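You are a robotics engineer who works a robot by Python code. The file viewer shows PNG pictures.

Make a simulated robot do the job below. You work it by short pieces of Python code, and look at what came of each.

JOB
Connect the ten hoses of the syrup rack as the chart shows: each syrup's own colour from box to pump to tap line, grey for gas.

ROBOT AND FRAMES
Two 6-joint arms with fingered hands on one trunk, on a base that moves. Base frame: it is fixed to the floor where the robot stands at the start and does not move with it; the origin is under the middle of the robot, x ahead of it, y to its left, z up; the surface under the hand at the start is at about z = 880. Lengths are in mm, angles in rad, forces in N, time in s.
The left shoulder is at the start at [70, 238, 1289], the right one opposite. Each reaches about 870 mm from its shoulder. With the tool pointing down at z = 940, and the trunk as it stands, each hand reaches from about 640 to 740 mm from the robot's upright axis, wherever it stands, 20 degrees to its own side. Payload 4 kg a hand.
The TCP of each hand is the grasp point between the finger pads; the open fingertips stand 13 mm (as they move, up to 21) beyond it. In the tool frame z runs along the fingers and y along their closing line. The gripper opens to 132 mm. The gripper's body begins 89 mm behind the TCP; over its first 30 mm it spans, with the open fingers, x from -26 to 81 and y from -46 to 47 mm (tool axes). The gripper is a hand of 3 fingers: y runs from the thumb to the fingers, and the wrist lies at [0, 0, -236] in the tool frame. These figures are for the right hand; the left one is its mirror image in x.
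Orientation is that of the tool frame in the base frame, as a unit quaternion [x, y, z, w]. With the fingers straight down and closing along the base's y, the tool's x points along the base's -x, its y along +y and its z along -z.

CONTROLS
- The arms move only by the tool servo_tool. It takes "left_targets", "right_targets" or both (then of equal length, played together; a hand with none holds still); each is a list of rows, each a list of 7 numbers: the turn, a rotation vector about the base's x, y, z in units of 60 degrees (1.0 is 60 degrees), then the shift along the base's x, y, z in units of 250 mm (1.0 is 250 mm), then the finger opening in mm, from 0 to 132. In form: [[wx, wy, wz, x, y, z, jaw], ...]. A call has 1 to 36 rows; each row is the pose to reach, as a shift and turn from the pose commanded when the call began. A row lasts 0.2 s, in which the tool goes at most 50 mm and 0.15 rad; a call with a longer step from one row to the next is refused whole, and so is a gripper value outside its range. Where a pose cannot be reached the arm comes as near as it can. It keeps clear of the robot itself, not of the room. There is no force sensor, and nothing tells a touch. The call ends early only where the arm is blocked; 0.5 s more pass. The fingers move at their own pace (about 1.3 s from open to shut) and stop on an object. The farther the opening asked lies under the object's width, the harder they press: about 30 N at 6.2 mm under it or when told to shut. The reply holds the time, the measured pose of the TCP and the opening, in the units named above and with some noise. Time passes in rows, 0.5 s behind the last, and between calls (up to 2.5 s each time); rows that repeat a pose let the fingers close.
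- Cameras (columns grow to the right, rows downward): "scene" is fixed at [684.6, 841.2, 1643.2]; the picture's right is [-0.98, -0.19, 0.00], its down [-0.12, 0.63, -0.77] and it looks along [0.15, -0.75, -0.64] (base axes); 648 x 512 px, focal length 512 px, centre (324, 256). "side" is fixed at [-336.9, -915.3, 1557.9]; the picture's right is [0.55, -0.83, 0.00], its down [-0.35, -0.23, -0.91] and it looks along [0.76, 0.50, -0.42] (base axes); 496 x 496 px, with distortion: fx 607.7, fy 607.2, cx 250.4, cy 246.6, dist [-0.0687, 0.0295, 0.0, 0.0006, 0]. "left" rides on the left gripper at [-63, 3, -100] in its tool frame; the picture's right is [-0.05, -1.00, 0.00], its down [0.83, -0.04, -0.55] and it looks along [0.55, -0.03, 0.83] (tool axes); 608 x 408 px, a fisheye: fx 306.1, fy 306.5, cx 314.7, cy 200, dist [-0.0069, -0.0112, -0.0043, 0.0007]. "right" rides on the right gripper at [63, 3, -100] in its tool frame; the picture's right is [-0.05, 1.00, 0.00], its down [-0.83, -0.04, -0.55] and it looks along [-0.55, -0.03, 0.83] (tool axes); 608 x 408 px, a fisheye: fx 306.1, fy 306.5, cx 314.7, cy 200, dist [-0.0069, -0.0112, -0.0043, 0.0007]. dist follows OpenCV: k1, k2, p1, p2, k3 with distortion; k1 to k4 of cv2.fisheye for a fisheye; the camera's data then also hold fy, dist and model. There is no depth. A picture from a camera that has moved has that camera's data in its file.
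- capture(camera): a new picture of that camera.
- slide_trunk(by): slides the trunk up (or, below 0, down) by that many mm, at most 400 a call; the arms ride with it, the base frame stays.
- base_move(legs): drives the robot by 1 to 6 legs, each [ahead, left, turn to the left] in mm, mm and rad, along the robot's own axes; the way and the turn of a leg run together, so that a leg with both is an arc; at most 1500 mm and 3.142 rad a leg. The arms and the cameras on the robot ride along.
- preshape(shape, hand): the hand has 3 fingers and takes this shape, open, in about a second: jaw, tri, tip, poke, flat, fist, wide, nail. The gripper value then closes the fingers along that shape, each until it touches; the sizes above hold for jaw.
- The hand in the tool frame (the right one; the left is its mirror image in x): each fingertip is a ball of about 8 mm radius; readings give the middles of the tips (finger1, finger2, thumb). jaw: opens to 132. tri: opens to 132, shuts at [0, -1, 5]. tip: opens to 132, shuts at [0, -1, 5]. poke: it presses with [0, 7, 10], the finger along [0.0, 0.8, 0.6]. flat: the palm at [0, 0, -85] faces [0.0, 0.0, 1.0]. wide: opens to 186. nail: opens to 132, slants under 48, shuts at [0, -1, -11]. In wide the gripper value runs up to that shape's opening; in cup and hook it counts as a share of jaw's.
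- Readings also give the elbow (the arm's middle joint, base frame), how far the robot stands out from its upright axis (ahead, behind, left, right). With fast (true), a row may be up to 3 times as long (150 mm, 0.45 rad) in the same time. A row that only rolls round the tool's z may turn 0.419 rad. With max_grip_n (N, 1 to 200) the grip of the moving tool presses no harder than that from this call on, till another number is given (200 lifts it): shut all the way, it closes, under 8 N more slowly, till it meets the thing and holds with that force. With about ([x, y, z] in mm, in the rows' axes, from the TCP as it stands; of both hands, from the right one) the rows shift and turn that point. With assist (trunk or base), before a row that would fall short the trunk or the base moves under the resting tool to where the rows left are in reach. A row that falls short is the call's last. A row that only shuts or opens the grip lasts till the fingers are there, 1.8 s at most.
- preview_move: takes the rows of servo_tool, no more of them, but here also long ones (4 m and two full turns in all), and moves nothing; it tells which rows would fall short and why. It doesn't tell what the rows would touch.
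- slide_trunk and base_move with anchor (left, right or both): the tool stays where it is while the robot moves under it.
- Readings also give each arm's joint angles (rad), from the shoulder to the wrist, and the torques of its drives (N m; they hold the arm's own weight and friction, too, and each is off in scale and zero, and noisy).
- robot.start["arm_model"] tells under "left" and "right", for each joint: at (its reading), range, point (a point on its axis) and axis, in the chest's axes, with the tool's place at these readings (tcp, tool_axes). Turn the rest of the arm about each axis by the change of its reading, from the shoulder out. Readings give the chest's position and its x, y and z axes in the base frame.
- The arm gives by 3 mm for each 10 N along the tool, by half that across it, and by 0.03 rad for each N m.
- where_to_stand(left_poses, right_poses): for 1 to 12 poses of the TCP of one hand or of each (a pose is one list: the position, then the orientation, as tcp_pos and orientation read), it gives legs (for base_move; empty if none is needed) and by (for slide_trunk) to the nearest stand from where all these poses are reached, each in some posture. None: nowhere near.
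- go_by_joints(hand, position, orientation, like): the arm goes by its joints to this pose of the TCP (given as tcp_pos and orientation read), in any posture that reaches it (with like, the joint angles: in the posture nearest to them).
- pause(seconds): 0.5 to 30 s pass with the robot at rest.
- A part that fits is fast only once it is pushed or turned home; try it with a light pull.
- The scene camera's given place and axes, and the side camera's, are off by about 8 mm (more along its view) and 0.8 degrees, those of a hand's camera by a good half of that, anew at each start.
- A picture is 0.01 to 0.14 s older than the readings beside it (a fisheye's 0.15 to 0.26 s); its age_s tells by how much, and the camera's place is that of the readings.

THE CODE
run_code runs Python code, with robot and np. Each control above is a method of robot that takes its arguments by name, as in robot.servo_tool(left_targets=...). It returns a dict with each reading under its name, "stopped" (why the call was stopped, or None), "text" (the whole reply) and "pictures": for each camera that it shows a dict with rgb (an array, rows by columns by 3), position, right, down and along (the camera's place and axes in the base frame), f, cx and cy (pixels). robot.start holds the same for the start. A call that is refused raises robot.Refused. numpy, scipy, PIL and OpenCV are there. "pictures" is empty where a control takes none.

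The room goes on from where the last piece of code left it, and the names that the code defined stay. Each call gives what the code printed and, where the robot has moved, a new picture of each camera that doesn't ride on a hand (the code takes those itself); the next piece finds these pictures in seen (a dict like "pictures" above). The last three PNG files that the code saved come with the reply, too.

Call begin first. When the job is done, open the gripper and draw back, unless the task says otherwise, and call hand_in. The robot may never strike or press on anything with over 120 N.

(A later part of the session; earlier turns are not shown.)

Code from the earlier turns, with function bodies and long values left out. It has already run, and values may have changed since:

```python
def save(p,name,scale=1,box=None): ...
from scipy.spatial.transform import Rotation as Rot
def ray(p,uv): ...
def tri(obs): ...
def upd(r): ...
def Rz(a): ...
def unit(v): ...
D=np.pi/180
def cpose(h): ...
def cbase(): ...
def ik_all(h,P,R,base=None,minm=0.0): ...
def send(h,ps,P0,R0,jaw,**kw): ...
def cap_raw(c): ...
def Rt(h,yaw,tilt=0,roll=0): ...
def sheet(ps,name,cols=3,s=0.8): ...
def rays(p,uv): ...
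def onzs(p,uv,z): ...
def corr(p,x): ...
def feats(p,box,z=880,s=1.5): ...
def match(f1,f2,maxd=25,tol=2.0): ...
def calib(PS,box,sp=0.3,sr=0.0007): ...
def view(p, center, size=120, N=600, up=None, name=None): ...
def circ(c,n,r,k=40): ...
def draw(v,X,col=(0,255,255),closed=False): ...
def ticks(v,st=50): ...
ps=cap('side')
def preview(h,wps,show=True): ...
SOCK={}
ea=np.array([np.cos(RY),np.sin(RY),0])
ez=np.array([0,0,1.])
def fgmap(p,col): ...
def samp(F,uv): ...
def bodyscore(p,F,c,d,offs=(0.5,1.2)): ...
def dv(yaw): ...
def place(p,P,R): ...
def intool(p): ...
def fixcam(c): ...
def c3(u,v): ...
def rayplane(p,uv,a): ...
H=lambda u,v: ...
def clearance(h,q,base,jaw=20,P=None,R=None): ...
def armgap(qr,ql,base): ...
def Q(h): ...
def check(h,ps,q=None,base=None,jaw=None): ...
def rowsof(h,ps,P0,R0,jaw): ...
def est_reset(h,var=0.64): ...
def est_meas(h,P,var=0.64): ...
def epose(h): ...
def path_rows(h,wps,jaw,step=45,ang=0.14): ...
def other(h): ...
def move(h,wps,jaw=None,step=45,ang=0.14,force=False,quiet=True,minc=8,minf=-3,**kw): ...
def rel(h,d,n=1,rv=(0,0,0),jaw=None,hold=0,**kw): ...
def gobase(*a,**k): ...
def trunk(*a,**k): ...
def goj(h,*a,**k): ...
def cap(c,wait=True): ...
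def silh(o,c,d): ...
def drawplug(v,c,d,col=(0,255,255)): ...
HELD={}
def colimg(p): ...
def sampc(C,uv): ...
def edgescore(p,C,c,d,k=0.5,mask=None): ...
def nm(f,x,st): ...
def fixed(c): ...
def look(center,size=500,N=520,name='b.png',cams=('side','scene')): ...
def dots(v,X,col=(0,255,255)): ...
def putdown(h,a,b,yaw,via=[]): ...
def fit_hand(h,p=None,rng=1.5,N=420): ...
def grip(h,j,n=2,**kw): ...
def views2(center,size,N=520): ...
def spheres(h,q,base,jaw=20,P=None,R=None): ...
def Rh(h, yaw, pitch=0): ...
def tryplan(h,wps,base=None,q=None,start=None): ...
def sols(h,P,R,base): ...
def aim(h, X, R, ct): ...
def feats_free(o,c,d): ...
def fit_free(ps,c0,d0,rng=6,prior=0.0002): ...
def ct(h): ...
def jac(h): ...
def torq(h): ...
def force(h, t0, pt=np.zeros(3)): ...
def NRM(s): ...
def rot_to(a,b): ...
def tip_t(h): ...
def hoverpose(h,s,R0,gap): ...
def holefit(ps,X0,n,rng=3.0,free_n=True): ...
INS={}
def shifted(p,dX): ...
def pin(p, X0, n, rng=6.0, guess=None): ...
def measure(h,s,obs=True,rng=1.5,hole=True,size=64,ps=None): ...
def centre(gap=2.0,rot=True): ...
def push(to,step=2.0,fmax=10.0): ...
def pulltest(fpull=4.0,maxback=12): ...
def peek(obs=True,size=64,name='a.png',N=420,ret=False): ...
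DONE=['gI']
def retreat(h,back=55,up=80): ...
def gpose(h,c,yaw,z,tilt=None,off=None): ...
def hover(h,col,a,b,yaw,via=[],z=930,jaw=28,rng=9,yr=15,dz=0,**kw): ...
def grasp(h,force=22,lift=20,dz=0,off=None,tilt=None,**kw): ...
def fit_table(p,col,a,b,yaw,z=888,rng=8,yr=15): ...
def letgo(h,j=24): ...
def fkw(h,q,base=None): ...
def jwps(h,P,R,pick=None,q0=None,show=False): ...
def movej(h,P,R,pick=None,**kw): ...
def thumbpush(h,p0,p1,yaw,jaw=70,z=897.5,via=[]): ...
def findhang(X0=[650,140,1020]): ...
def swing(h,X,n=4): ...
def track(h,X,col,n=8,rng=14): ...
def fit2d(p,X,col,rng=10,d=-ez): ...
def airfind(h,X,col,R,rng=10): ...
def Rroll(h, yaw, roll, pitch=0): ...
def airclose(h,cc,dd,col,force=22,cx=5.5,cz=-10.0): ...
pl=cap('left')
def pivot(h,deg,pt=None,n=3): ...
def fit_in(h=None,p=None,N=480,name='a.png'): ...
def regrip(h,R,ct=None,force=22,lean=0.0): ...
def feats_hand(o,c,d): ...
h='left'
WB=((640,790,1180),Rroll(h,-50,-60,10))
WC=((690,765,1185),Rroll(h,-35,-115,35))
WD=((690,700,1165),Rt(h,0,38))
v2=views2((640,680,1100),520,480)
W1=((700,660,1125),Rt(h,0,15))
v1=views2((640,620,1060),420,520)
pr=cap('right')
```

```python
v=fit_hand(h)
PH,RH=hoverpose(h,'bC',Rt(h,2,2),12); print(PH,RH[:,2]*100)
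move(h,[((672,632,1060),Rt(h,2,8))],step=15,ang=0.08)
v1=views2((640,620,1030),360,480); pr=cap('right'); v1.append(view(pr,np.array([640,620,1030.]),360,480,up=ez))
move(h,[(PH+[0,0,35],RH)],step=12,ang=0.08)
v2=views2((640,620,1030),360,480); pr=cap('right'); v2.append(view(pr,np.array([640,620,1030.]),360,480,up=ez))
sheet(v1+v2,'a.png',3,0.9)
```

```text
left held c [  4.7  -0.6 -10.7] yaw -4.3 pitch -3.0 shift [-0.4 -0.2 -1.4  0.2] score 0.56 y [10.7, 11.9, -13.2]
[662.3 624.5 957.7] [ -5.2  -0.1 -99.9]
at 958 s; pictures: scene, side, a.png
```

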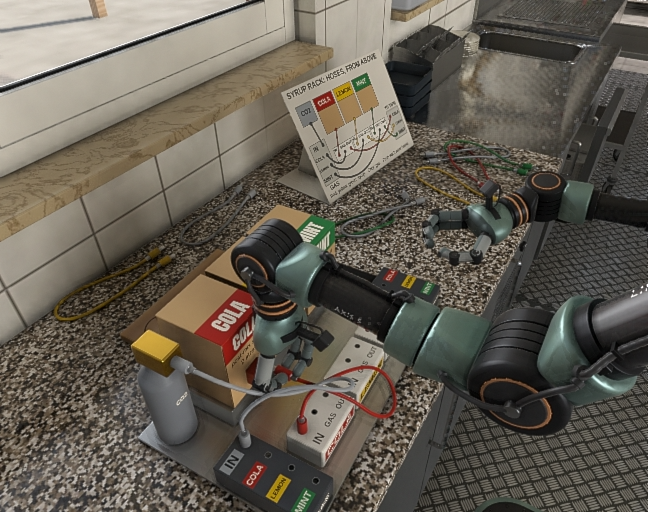

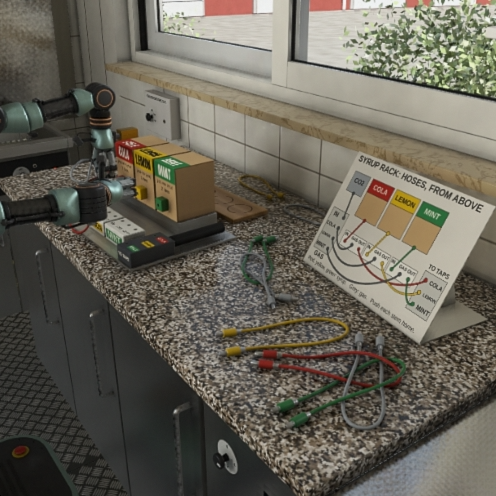

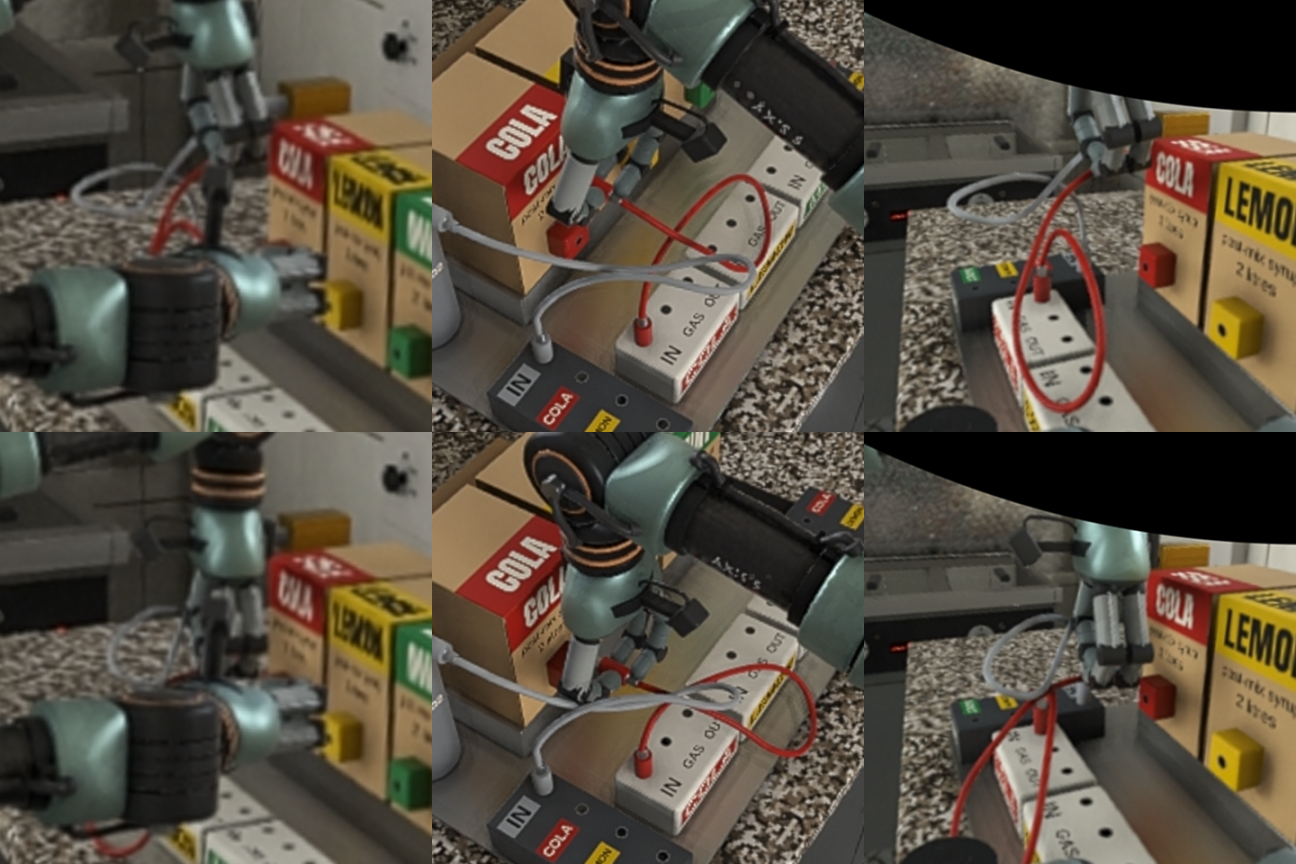

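```python
move(h,[(PH,RH)],step=10)
move('right',[((610,400,1010),Rh('right',66,18))],step=30)
v=fit_hand(h); 
measure(h,'bC',obs=True,rng=None)
sheet([v]+views2((660,626,990),260,420),'b.png',3,1)
```

```text
left held c [  4.4  -0.5 -10.7] yaw -5.2 pitch -2.6 shift [-0.3 -0.2  0.9 -0.4] score 0.38 y [10.8, 11.9, -13.2]
pins [([-0.1, -0.5, -0.1], np.float64(1.01)), ([1.3, -1.4, -1.9], np.float64(0.39))]
tip-hole [-12.   -0.8   0.1] axis err deg [-0.   1.1 -0.3] c_t [  4.4  -0.5 -10.7] d_t [99.5 -9.1 -4.5]
at 962 s; pictures: scene, side, a.png, b.png
```

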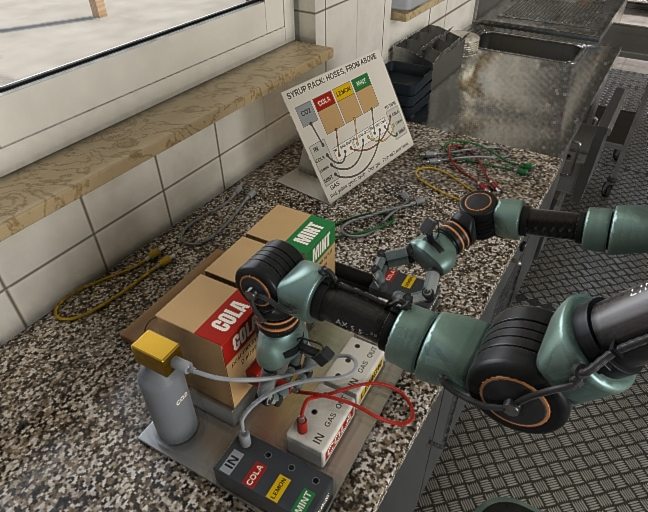

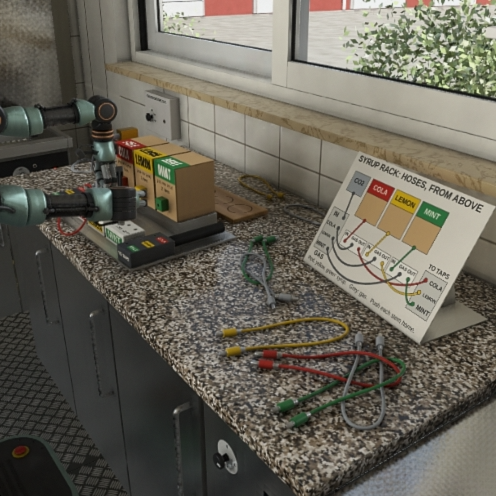

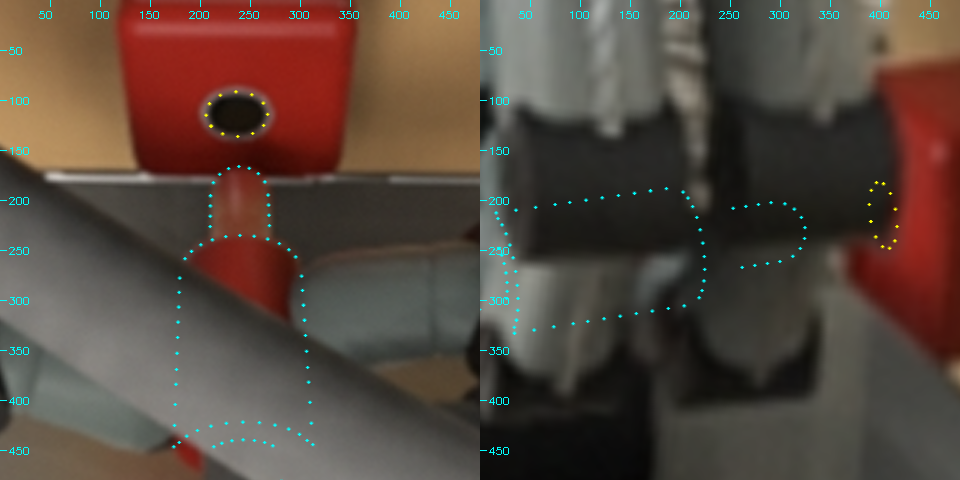

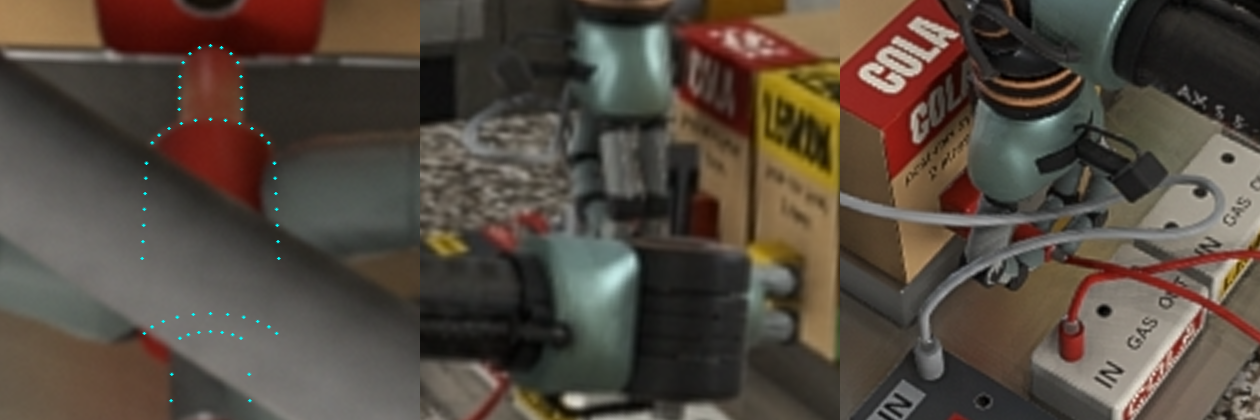

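```python
centre(3)
push(9.5,1.5,8)
fit_in();
print(cpose(h)[0],clearance(h,Q(h),cbase(),0,*cpose(h)))
```

```text
-1.5/-2.6 F0.5 lat[0, 0, 0] | 0.0/-2.3 F2.7 lat[0, 0, 0] | 1.5/-2.1 F5.8 lat[0, 0, -1] | 3.0/-0.7 F9.0 lat[0, 0, -2]
depth 2.2 lean away 14.5 left -3.4 off 0.2 0.5 score 0.53 c_t [ 8.6 -2.  -5.5] d_t [ 95.3  -3.5 -30. ]
[673.2 625.3 956. ] [(16.6, 'boxes', 'hand'), (9.3, 'boxes', 'finger')]
at 966 s; pictures: scene, side, a.png
```

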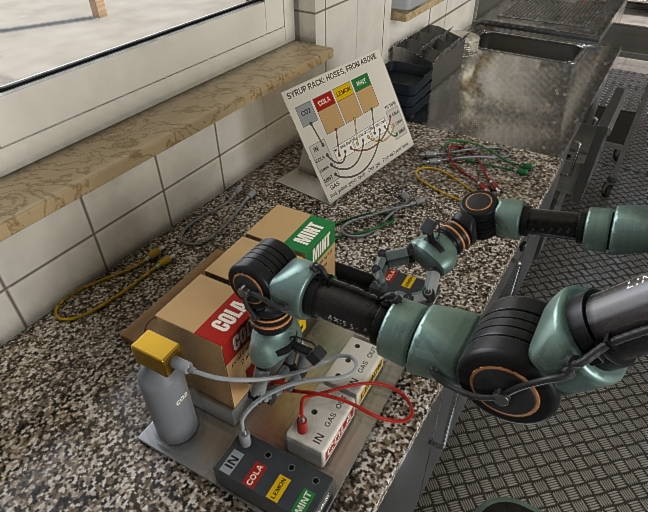

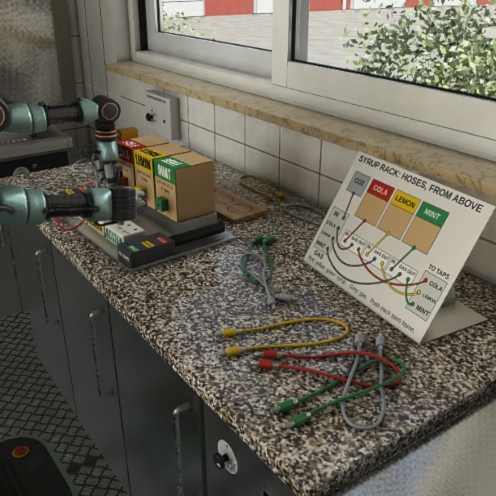

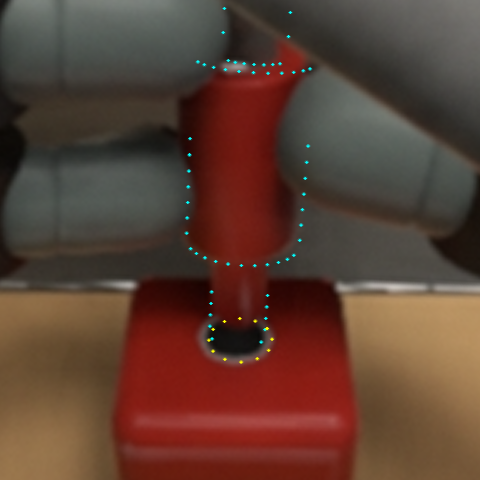

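```python
n=NRM('bC'); rel(h,n*7,2); INS['depth']-=7
rel(h,[0,0,3.2],1); upd(robot.pause(seconds=0.5))
c,d,col=HELD[h]; HELD[h]=(c+np.array([2.6,0,2.4]),d,col)
INS['depth']+=2.6; INS['t0']=torq(h); INS['m0']=cpose(h)[0]; INS['d0']=INS['depth']
v0=fit_in(name=None)
push(11,1.5,8)
v1=fit_in(name=None); sheet([v0,v1],'a.png',2,1)
print(cpose(h)[0],clearance(h,Q(h),cbase(),0,*cpose(h)))
```

```text
depth 3.6 lean away 11.6 left -3.0 off 0.0 -0.3 score 0.44 c_t [13.1 -2.4 -3.7] d_t [ 96.7  -4.1 -25. ]
0.1/-0.9 F0.3 lat[0, 0, 0] | 1.6/1.1 F0.8 lat[0, 0, 0] | 3.1/3.6 F1.2 lat[0, 0, -1] | 4.6/4.4 F1.7 lat[0, 1, -1] | 6.1/4.9 F2.3 lat[0, 0, -2] | 7.6/6.6 F4.1 lat[0, 0, -1] | 9.1/8.1 F4.2 lat[0, 1, -1] | 10.6/8.9 F4.5 lat[0, 1, -2] | 11.0/9.0 F4.5 lat[0, 1, -1]
depth 5.5 lean away -1.6 left 0.5 off -0.6 -0.4 score 0.62 c_t [ 4.4 -1.3 -9.7] d_t [ 99.4 -10.3  -1.9]
[680.4 625.7 961.1] [(13.9, 'boxes', 'hand'), (2.6, 'boxes', 'finger')]
at 975 s; pictures: scene, side, a.png
```

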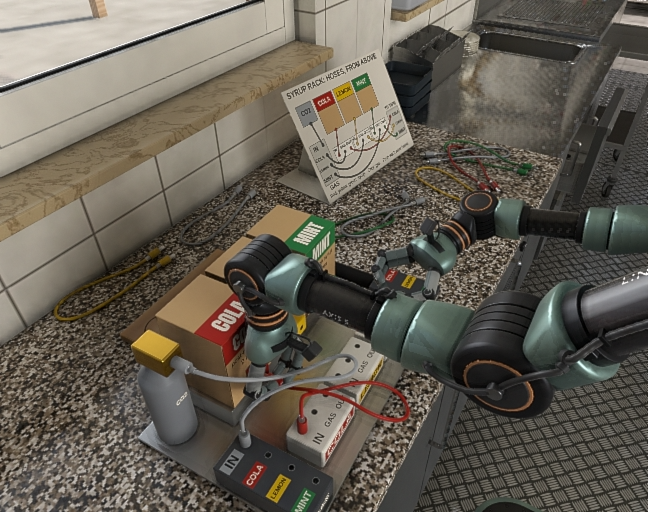

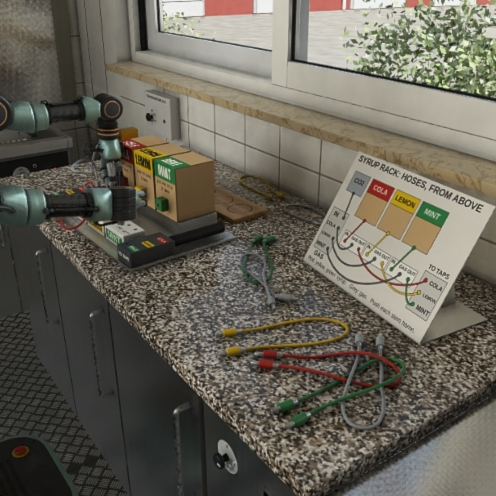

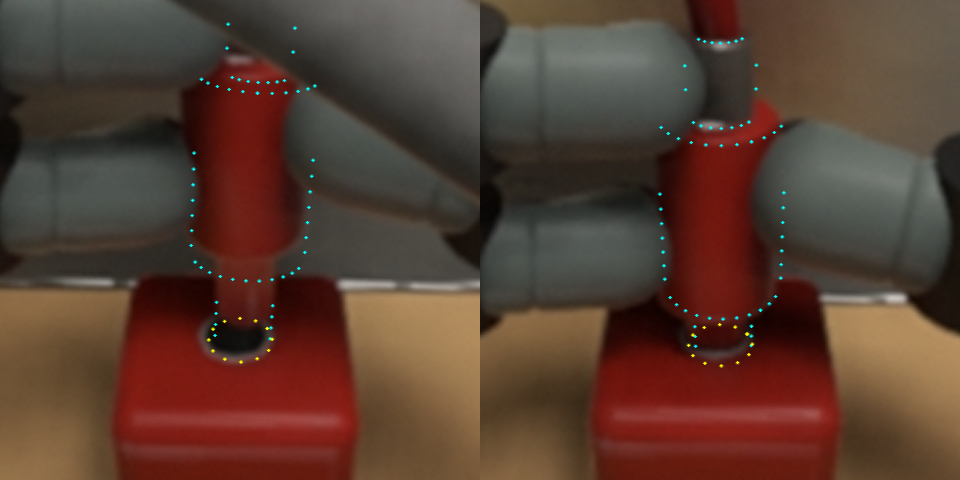

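```python
def pivot(h,deg,pt=None,n=3):
    # positive: the wrist moves toward the hose side
    P,R=epose(h); pt=tip_t(h)-6*HELD[h][1] if pt is None else pt; X=P+R@pt
    ax=unit(np.cross(R[:,2],R@HELD[h][1])); dR=Rot.from_rotvec(ax*deg*D).as_matrix()
    Pn=X-dR@R@pt; m0=Pn-P; rel(h,m0,n,rv=ax*deg*D); INS['m0']=INS['m0']+m0; return m0
HELD[h]=(np.array([4.5,-1,-10]),unit(np.array([1,-0.09,-0.03])),'r')
print(pivot(h,2.5),cpose(h)[1][:,2]*100)
push(15.5,1.5,9)
v1=fit_in()
print(cpose(h)[0],clearance(h,Q(h),cbase(),0,*cpose(h)))
```

```text
[ 0.4  0.  -1.3] [  -0.3    0.8 -100. ]
12.5/9.4 F6.3 lat[0, 1, -3] | 14.0/9.7 F9.2 lat[0, 0, -4]
depth 7.4 lean away 0.6 left -0.7 off -0.4 0.0 score 0.58 c_t [ 5.  -0.9 -8.6] d_t [99.7 -8.1 -1.6]
[681.7 625.6 961.2] [(18.4, 'boxes', 'hand'), (6.1, 'boxes', 'finger')]
at 977 s; pictures: scene, side, a.png
```

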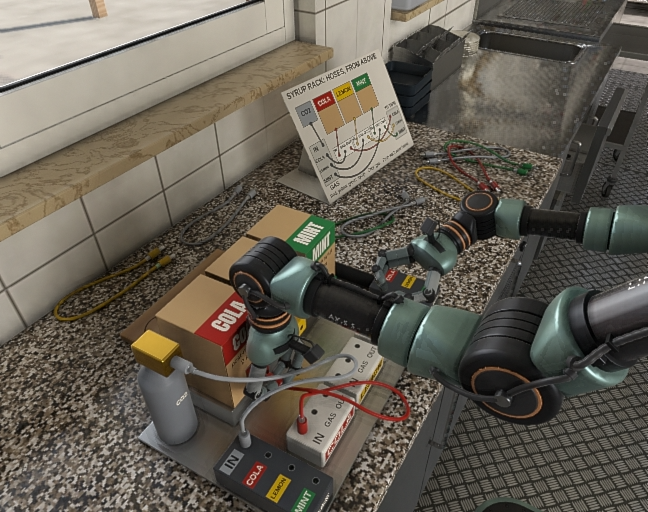

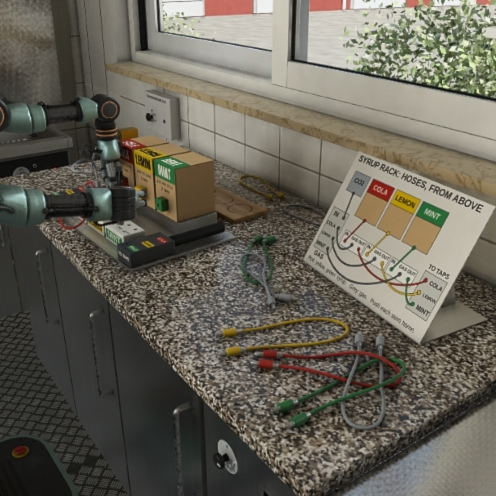

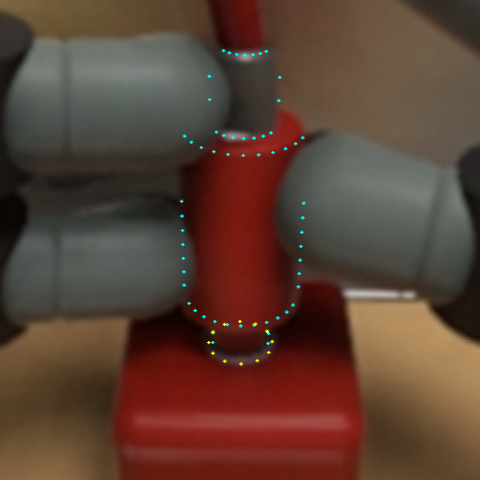

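```python
rel(h,[0,0,1.2]); upd(robot.pause(seconds=0.5)); print(force(h,INS['t0'],tip_t(h)),cpose(h)[0])
push(15.5,1.5,9)
v1=fit_in(name=None)
pr=cap('right'); sheet([v1,view(pr,np.array([720,626,1050.]),220,480,up=ez),view(fixed('scene'),np.array([720,626,1060.]),200,480,up=ez)],'a.png',3,0.9)
```

```text
[ 7.4  0.8 -1.1] [682.7 624.8 960.1]
15.5/11.1 F11.6 lat[0, 0, -3]
depth 9.3 lean away 2.4 left 0.2 off -0.3 -0.0 score 0.59 c_t [ 5.8 -1.4 -7.8] d_t [99.4 -9.5 -4.9]
at 979 s; pictures: scene, side, a.png
```

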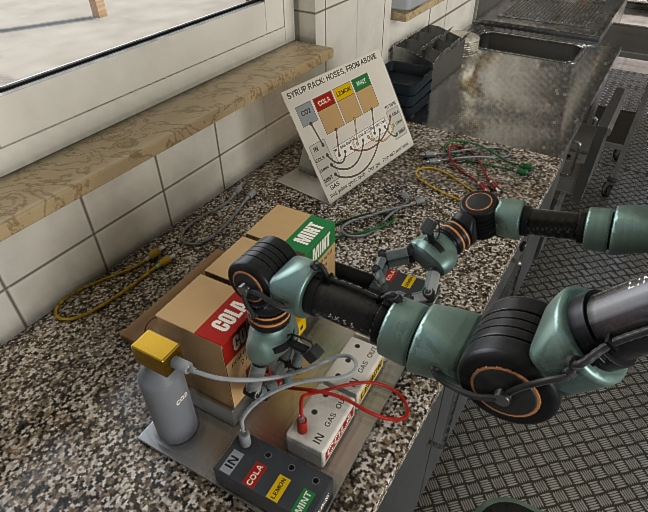

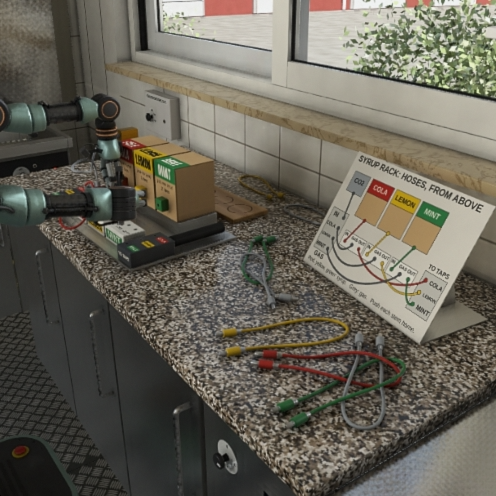

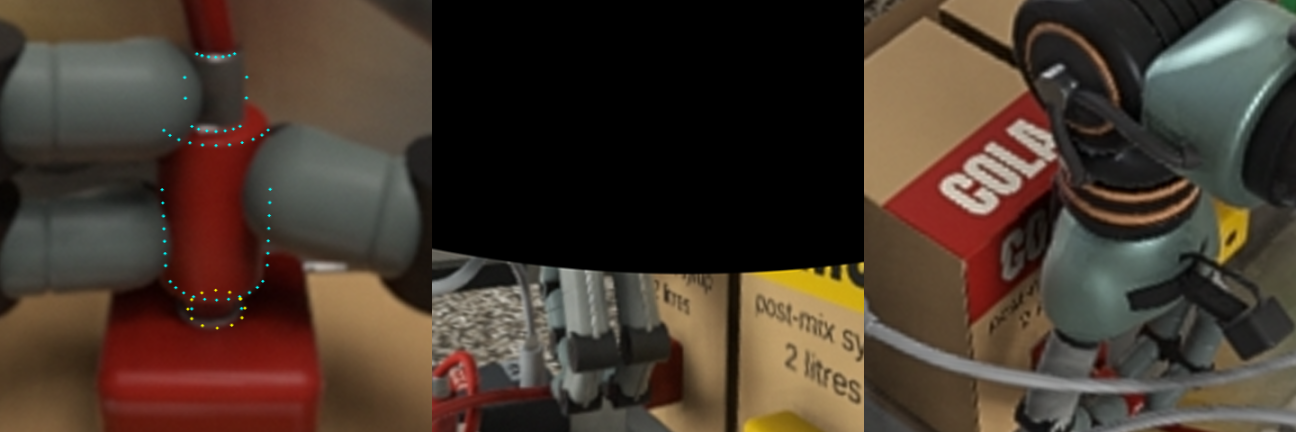

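```python
rel(h,n*4,2)
regrip(h,Rt(h,1.75,3),ct=(8.5,-0.7,-10.3))
print(cpose(h)[0],clearance(h,Q(h),cbase(),0,*cpose(h)))
```

```text
depth 9.1 lean away -3.4 left 2.8 off -0.6 -0.1 score 0.65 c_t [ 6.2 -0.1 -9.4] d_t [ 98.8 -14.1   5.6]
depth 11.9 lean away -0.9 left 0.5 off -0.6 0.5 score 0.61 c_t [ 10.6   0.9 -10.3] d_t [99.8 -1.4  6.6]
depth 11.8 lean away 0.3 left 0.9 off -0.4 -0.2 score 0.61 c_t [ 11.3  -0.5 -10.5] d_t [99.9 -2.   4.4]
[679.6 625.2 958.1] [(25.4, 'boxes', 'hand'), (6.7, 'spouts', 'finger')]
at 987 s; pictures: scene, side, a.png
```

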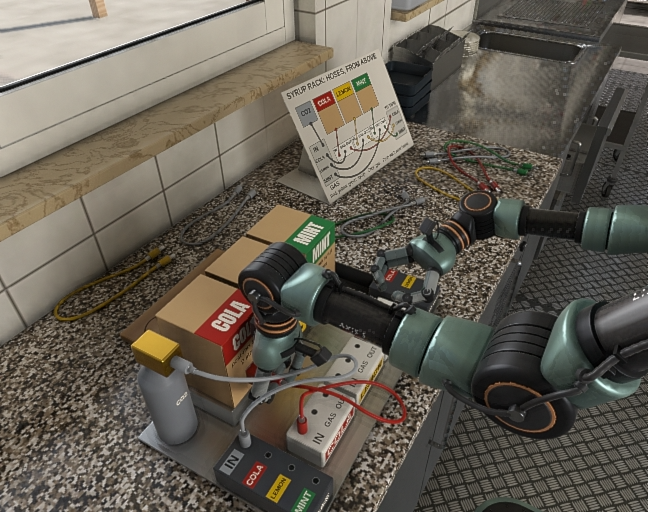

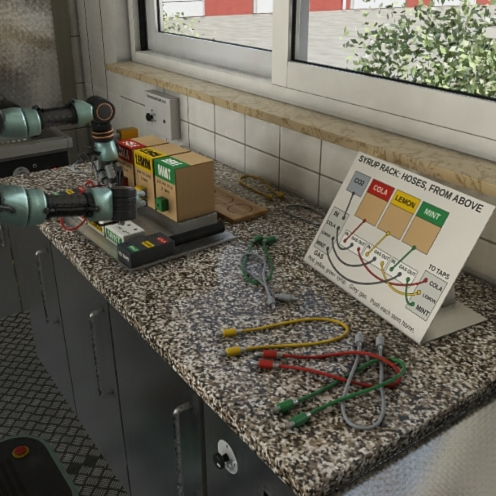

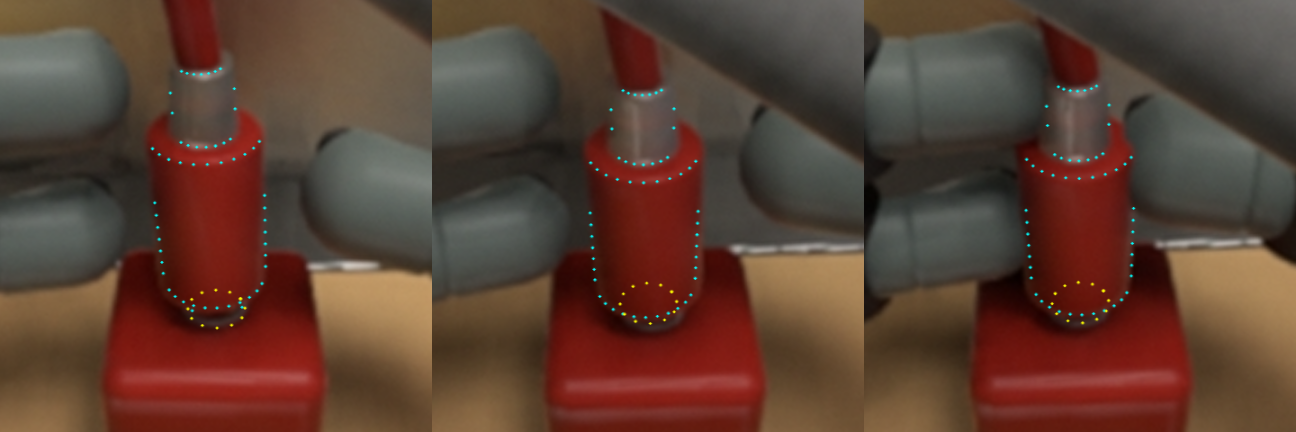

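```python
INS['depth']=INS['d0']=10.0
push(27,1.5,18)
v1=fit_in(name=None); print(cpose(h)[0],clearance(h,Q(h),cbase(),0,*cpose(h)))
sheet([v1],'a.png',1,1)
```

```text
11.5/10.1 F3.0 lat[0, 0, 0] | 13.0/10.3 F6.4 lat[0, 0, -1] | 14.5/11.8 F9.6 lat[0, 0, -2] | 16.0/12.1 F13.1 lat[0, 0, -3] | 17.5/13.4 F14.5 lat[0, 0, -3] | 19.0/13.9 F14.9 lat[0, 0, -3] | 20.5/13.3 F14.6 lat[0, 0, -2] | 22.0/13.8 F18.7 lat[0, 0, -4]
depth 11.3 lean away -2.4 left -0.2 off -0.2 0.3 score 0.62 c_t [  7.9   0.2 -13.3] d_t [99.6 -0.3  8.7]
[683.4 626.2 955.9] [(20.5, 'boxes', 'hand'), (2.7, 'spouts', 'finger')]
at 992 s; pictures: scene, side, a.png
```

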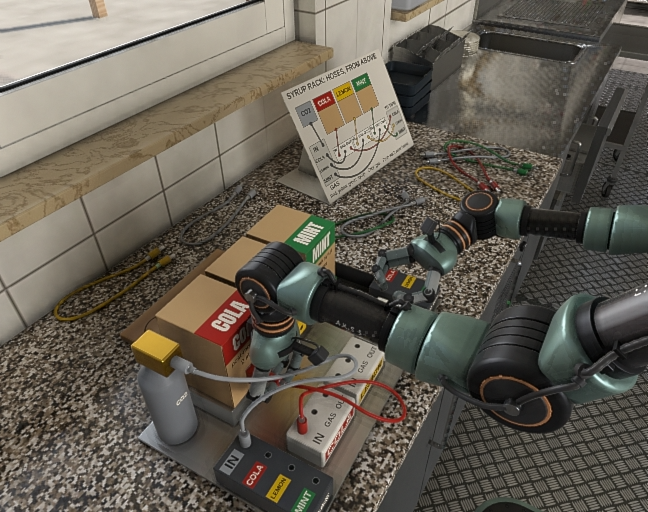

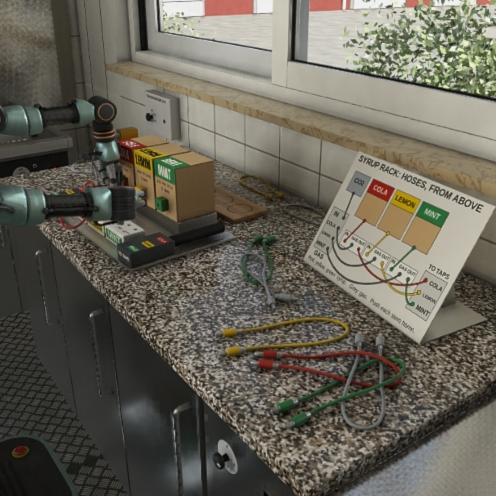

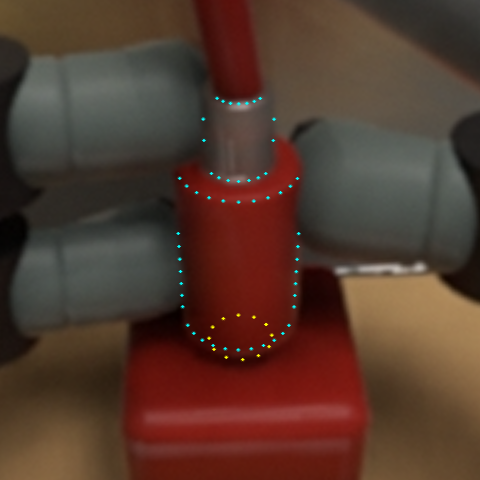

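```python
rel(h,[0,0,1.5]); upd(robot.pause(seconds=0.5)); print(force(h,INS['t0'],tip_t(h)),cpose(h)[0])
push(28,1.5,24)
v1=fit_in(name=None); print(cpose(h)[0],clearance(h,Q(h),cbase(),0,*cpose(h)))
sheet([v1],'a.png',1,1)
```

```text
[18.2  0.5 -1.2] [684.5 625.9 955.5]
23.5/17.3 F16.8 lat[0, -1, -1] | 25.0/17.6 F16.9 lat[0, -1, -1] | 26.5/17.8 F19.5 lat[0, -1, -1] | 28.0/18.0 F21.5 lat[0, -1, -1]
depth 14.6 lean away -3.3 left 1.6 off -0.5 0.0 score 0.57 c_t [  7.   -0.2 -13.8] d_t [99.5 -3.6  9.7]
[687.7 625.  955.2] [(15.9, 'boxes', 'hand'), (-1.6, 'spouts', 'finger')]
at 995 s; pictures: scene, side, a.png
```

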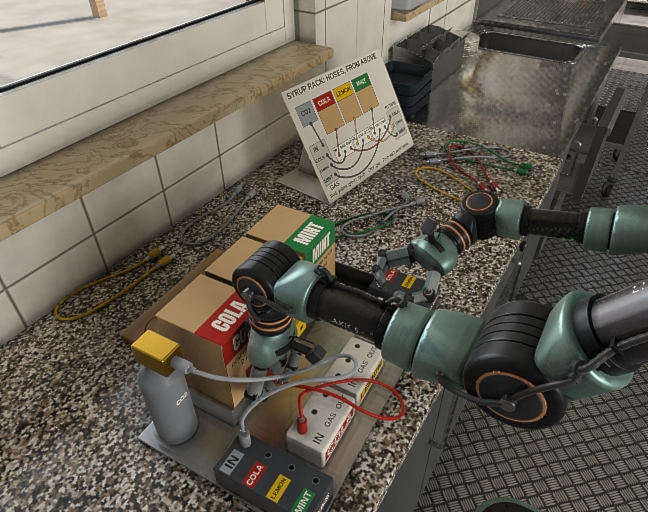

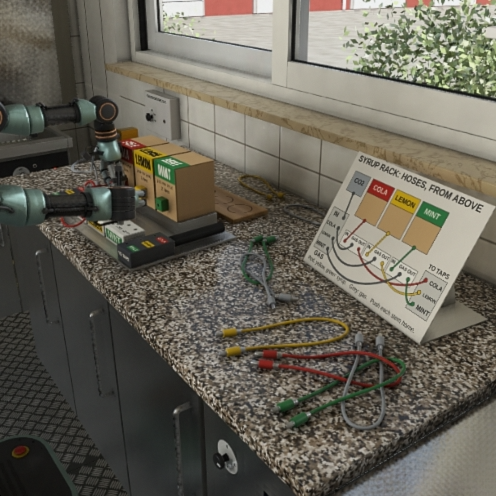

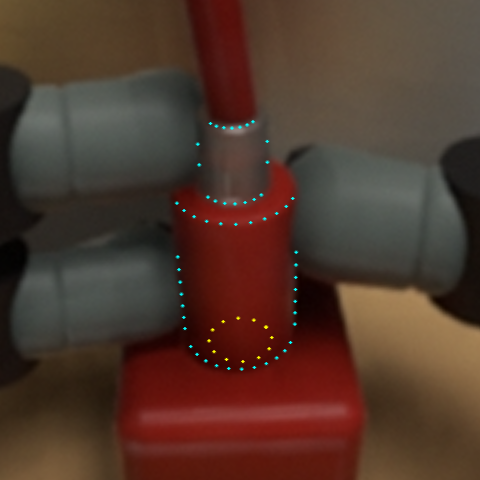

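```python
pulltest(4,18)
letgo(h); v1=fit_in(name=None)
est_reset(h); P,R=epose(h)
move(h,[(P+[-3,0,25],None),(P+[-8,-10,90],Rt(h,2,6))],step=12,minf=-8)
vs=views2((640,620,1000),360,480)
pr=cap('right'); sheet([v1,view(pr,SOCK['bC']-15*ea,80,480,up=ez)]+vs,'a.png',2,1)
```

```text
pull 26.0/17.9 F18.2 | 24.0/17.8 F15.6 | 22.0/17.6 F10.7 | 20.0/17.4 F6.3 | 18.0/17.2 F3.3 | 17.0/17.2 F0.0 | 16.0/17.1 F-1.0 | 15.0/18.1 F-3.9 | 14.0/17.9 F-5.2
depth 13.9 lean away -8.3 left 2.3 off -0.3 0.1 score 0.49 c_t [  7.3  -1.5 -10.4] d_t [98.  -5.4 19. ]
at 1005 s; pictures: scene, side, a.png
```

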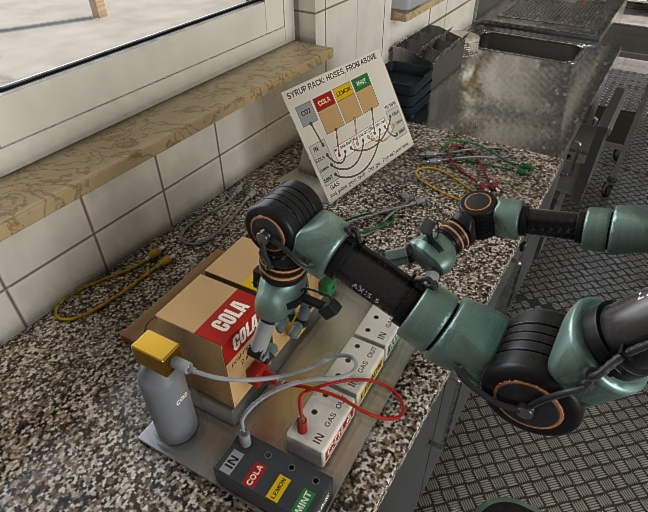

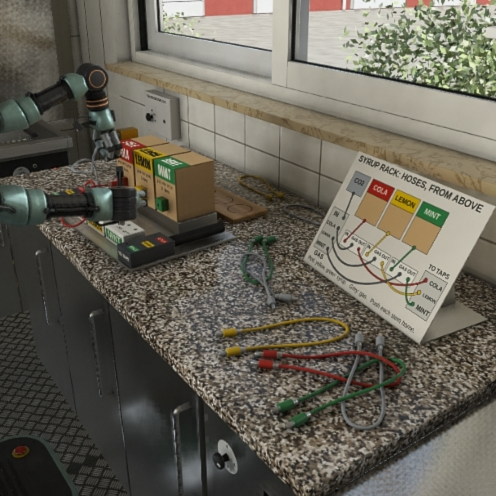

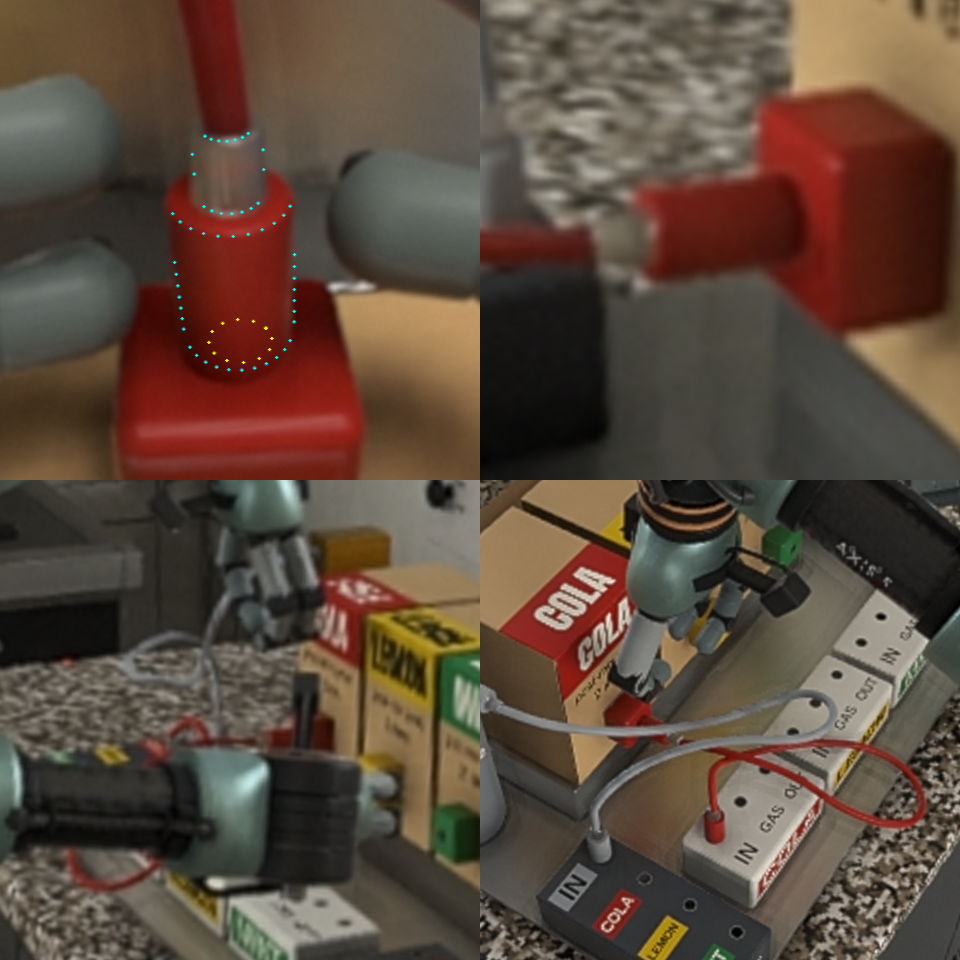

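```python
DONE.append('bC'); HELD.pop('left',None)
move('right',[((520,290,1060),Rh('right',50,15))],step=30)
move('left',[((670,590,1130),Rt(h,2,20)),((620,600,1190),Rt(h,2,35))],step=25)
pr=cap('right'); ps=fixed('scene'); pl=cap('left')
VV=[ticks(view(p,np.array([580,600,980.]),340,680,up=ez)) for p in(pr,ps)]
sheet(VV,'a.png',2,1); save(pl,'b.png',1.3)
```

```text
Traceback (most recent call last):
  File "code129", line 3, in <module>
    move('left',[((670,590,1130),Rt(h,2,20)),((620,600,1190),Rt(h,2,35))],step=25)
    ~~~~^^^^^^^^^^^^^^^^^^^^^^^^^^^^^^^^^^^^^^^^^^^^^^^^^^^^^^^^^^^^^^^^^^^^^^^^^^
  File "code28", line 34, in move
    if 'every row is in reach' not in r: raise Exception(r['text'][:420])
                                         ^^^^^^^^^^^^^^^^^^^^^^^^^^^^^^^^
Exception: left hand would fall short: row 4, 5, 6, 7, 8 (row 4: the arm would meet the robot's body; short by 14.0 mm and 0.035 rad; no clear posture reaches the last pose from here; it does with the base -71.0 mm ahead and -71.0 to the left; it does with the tool turned by [-0.209, -0.122, -0.105] rad about the base axes; with assist the robot looks for a place from which the rows are in reach)
left fingertips at the last pos
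at 1007 s; pictures: scene, side
```

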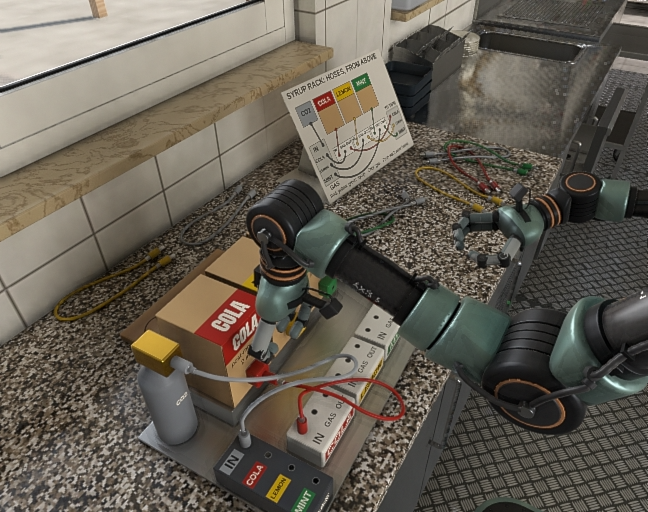

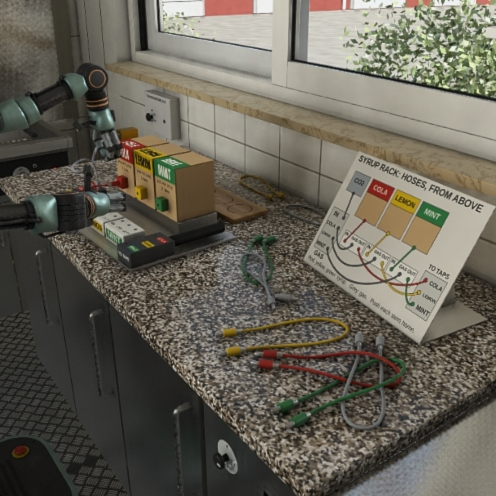

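```python
move('left',[((690,620,1130),Rt(h,2,18)),((720,680,1200),Rt(h,5,35))],step=25)
pr=cap('right'); ps=fixed('scene'); pl=cap('left')
VV=[ticks(view(p,np.array([580,600,980.]),340,680,up=ez)) for p in(pr,ps)]
sheet(VV,'a.png',2,1); save(pl,'b.png',1.3)
```

```text
at 1010 s; pictures: scene, side, a.png, b.png
```

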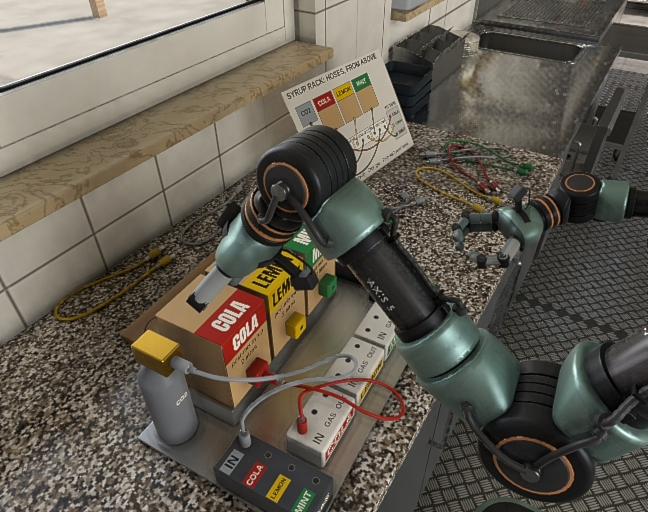

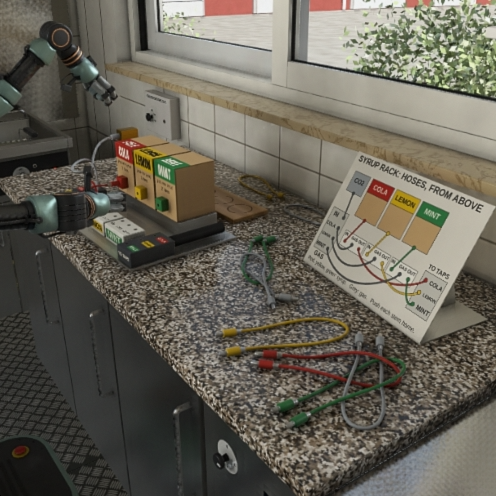

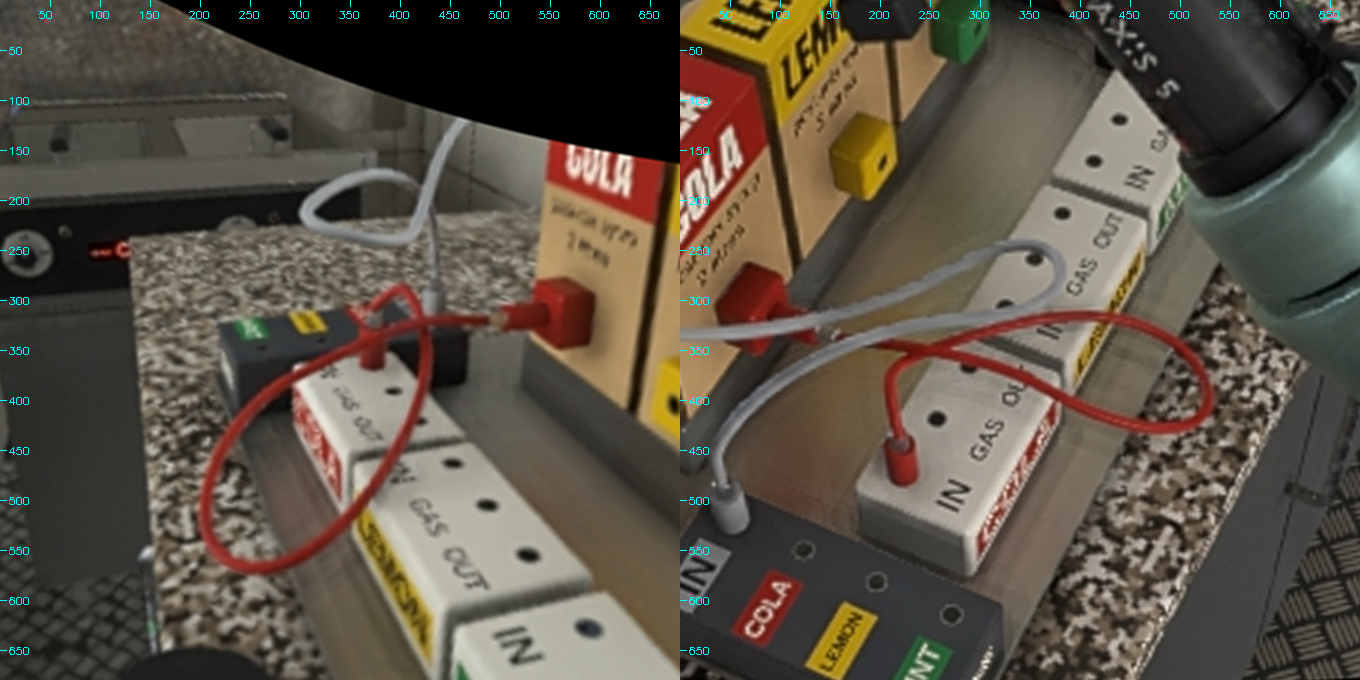

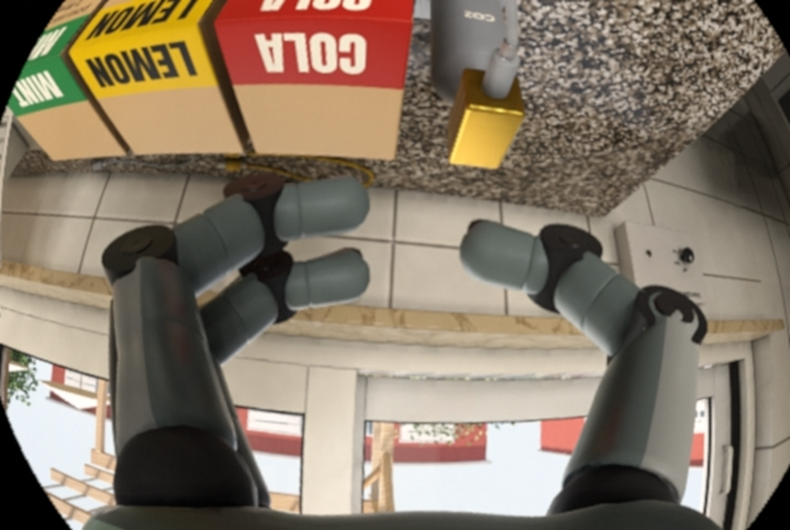

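```python
from scipy.interpolate import splprep, splev
def dens(A,n=120):
    A=np.array(A,float); tck,u=splprep(A.T,s=0,k=min(3,len(A)-1)); return np.array(splev(np.linspace(0,1,n),tck)).T
def curve3(p1,A,p2,B,n=16):
    A=dens(A);B=dens(B); o1=np.asarray(p1['position'],float); o2=np.asarray(p2['position'],float)
    r1=np.array([unit(ray(p1,a)) for a in A]); r2=np.array([unit(ray(p2,b)) for b in B])
    N=np.cross(r1[:,None],r2[None]); Dd=np.abs(N@(o2-o1))/np.linalg.norm(N,axis=2)
    C=np.full(Dd.shape,1e9); C[0,0]=0
    for i in range(len(A)):
        for j in range(len(B)):
            if i or j: C[i,j]=Dd[i,j]+min(C[i-1,j-1] if i and j else 1e9,C[i-1,j]+1.0 if i else 1e9,C[i,j-1]+1.0 if j else 1e9)
    i,j=len(A)-1,len(B)-1; path=[(i,j)]
    while i or j:
        i,j=min([(a,b) for a,b in((i-1,j-1),(i-1,j),(i,j-1)) if a>=0 and b>=0],key=lambda t:C[t]+(0 if t==(i-1,j-1) else 1)); path.append((i,j))
    path=path[::-1]; return np.array([tri([(p1,A[i]),(p2,B[j])])[0] for i,j in [path[k] for k in np.linspace(0,len(path)-1,n).astype(int)]])
A=[(490,322),(440,320),(390,332),(340,355),(290,380),(245,420),(215,470),(205,520),(225,560),(265,568),(320,545),(365,495),(400,440),(422,380),(422,330),(405,290),(385,297),(375,318)]
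B=[(160,338),(210,345),(260,353),(320,370),(380,397),(440,422),(490,430),(525,412),(528,380),(500,345),(450,321),(400,316),(340,324),(280,340),(230,358),(210,385),(213,420),(218,440)]
X=curve3(VV[0],A,VV[1],B,20); print(np.round(X).astype(int).tolist(),np.linalg.norm(np.diff(X,axis=0),axis=1).sum())
```

```text
[[672, 630, 965], [651, 631, 971], [627, 624, 973], [602, 617, 970], [579, 611, 965], [556, 608, 958], [534, 601, 946], [516, 588, 929], [504, 571, 914], [499, 545, 915], [512, 524, 914], [535, 518, 916], [554, 523, 922], [578, 541, 930], [597, 561, 937], [614, 583, 942], [629, 608, 951], [633, 634, 969], [624, 654, 981], [616, 667, 959]] 498.0782494721092
at 1010 s; pictures: none, as the robot has not moved
```

```python
def relb(x,y,z):
    c=cbase(); return np.array([c[0],c[1],0])+Rz(c[2])@np.array([x,y,0])+np.array([0,0,z])
move('left',[((660,720,1230),Rroll('left',-25,-120,25)),((600,680,1230),Rroll('left',-35,-60,10)),((570,600,1220),Rh('left',-40,5))],step=40)
print(np.round(Q('left'),2))
gobase(70,600,0)
R=Rh('right',40,35)
move('right',[((520,440,1010),R)],jaw=0,step=30)
move('right',[((553,465,930),R),((555,470,908),R)],step=15)
print(cpose('right')[0],clearance('right',Q('right'),cbase(),0,*epose('right')))
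sheet([cap('right')],'b.png',1,1.2); sheet(views2((560,600,960),400,560),'a.png',2,1)
```

```text
Traceback (most recent call last):
  File "code132", line 3, in <module>
    move('left',[((660,720,1230),Rroll('left',-25,-120,25)),((600,680,1230),Rroll('left',-35,-60,10)),((570,600,1220),Rh('left',-40,5))],step=40)
    ~~~~^^^^^^^^^^^^^^^^^^^^^^^^^^^^^^^^^^^^^^^^^^^^^^^^^^^^^^^^^^^^^^^^^^^^^^^^^^^^^^^^^^^^^^^^^^^^^^^^^^^^^^^^^^^^^^^^^^^^^^^^^^^^^^^^^^^^^^^^^
  File "code28", line 24, in move
    if mm<0.0: raise Exception(f'path out of reach: margin {mm} at {j}/{len(ps)} q {np.round(q,2).tolist()}')
               ^^^^^^^^^^^^^^^^^^^^^^^^^^^^^^^^^^^^^^^^^^^^^^^^^^^^^^^^^^^^^^^^^^^^^^^^^^^^^^^^^^^^^^^^^^^^^^
Exception: path out of reach: margin -9 at 8/23 q [-0.44, 1.37, 0.0, 2.13, 0.61, -0.18, 0.2]
at 1010 s; pictures: none, as the robot has not moved
```

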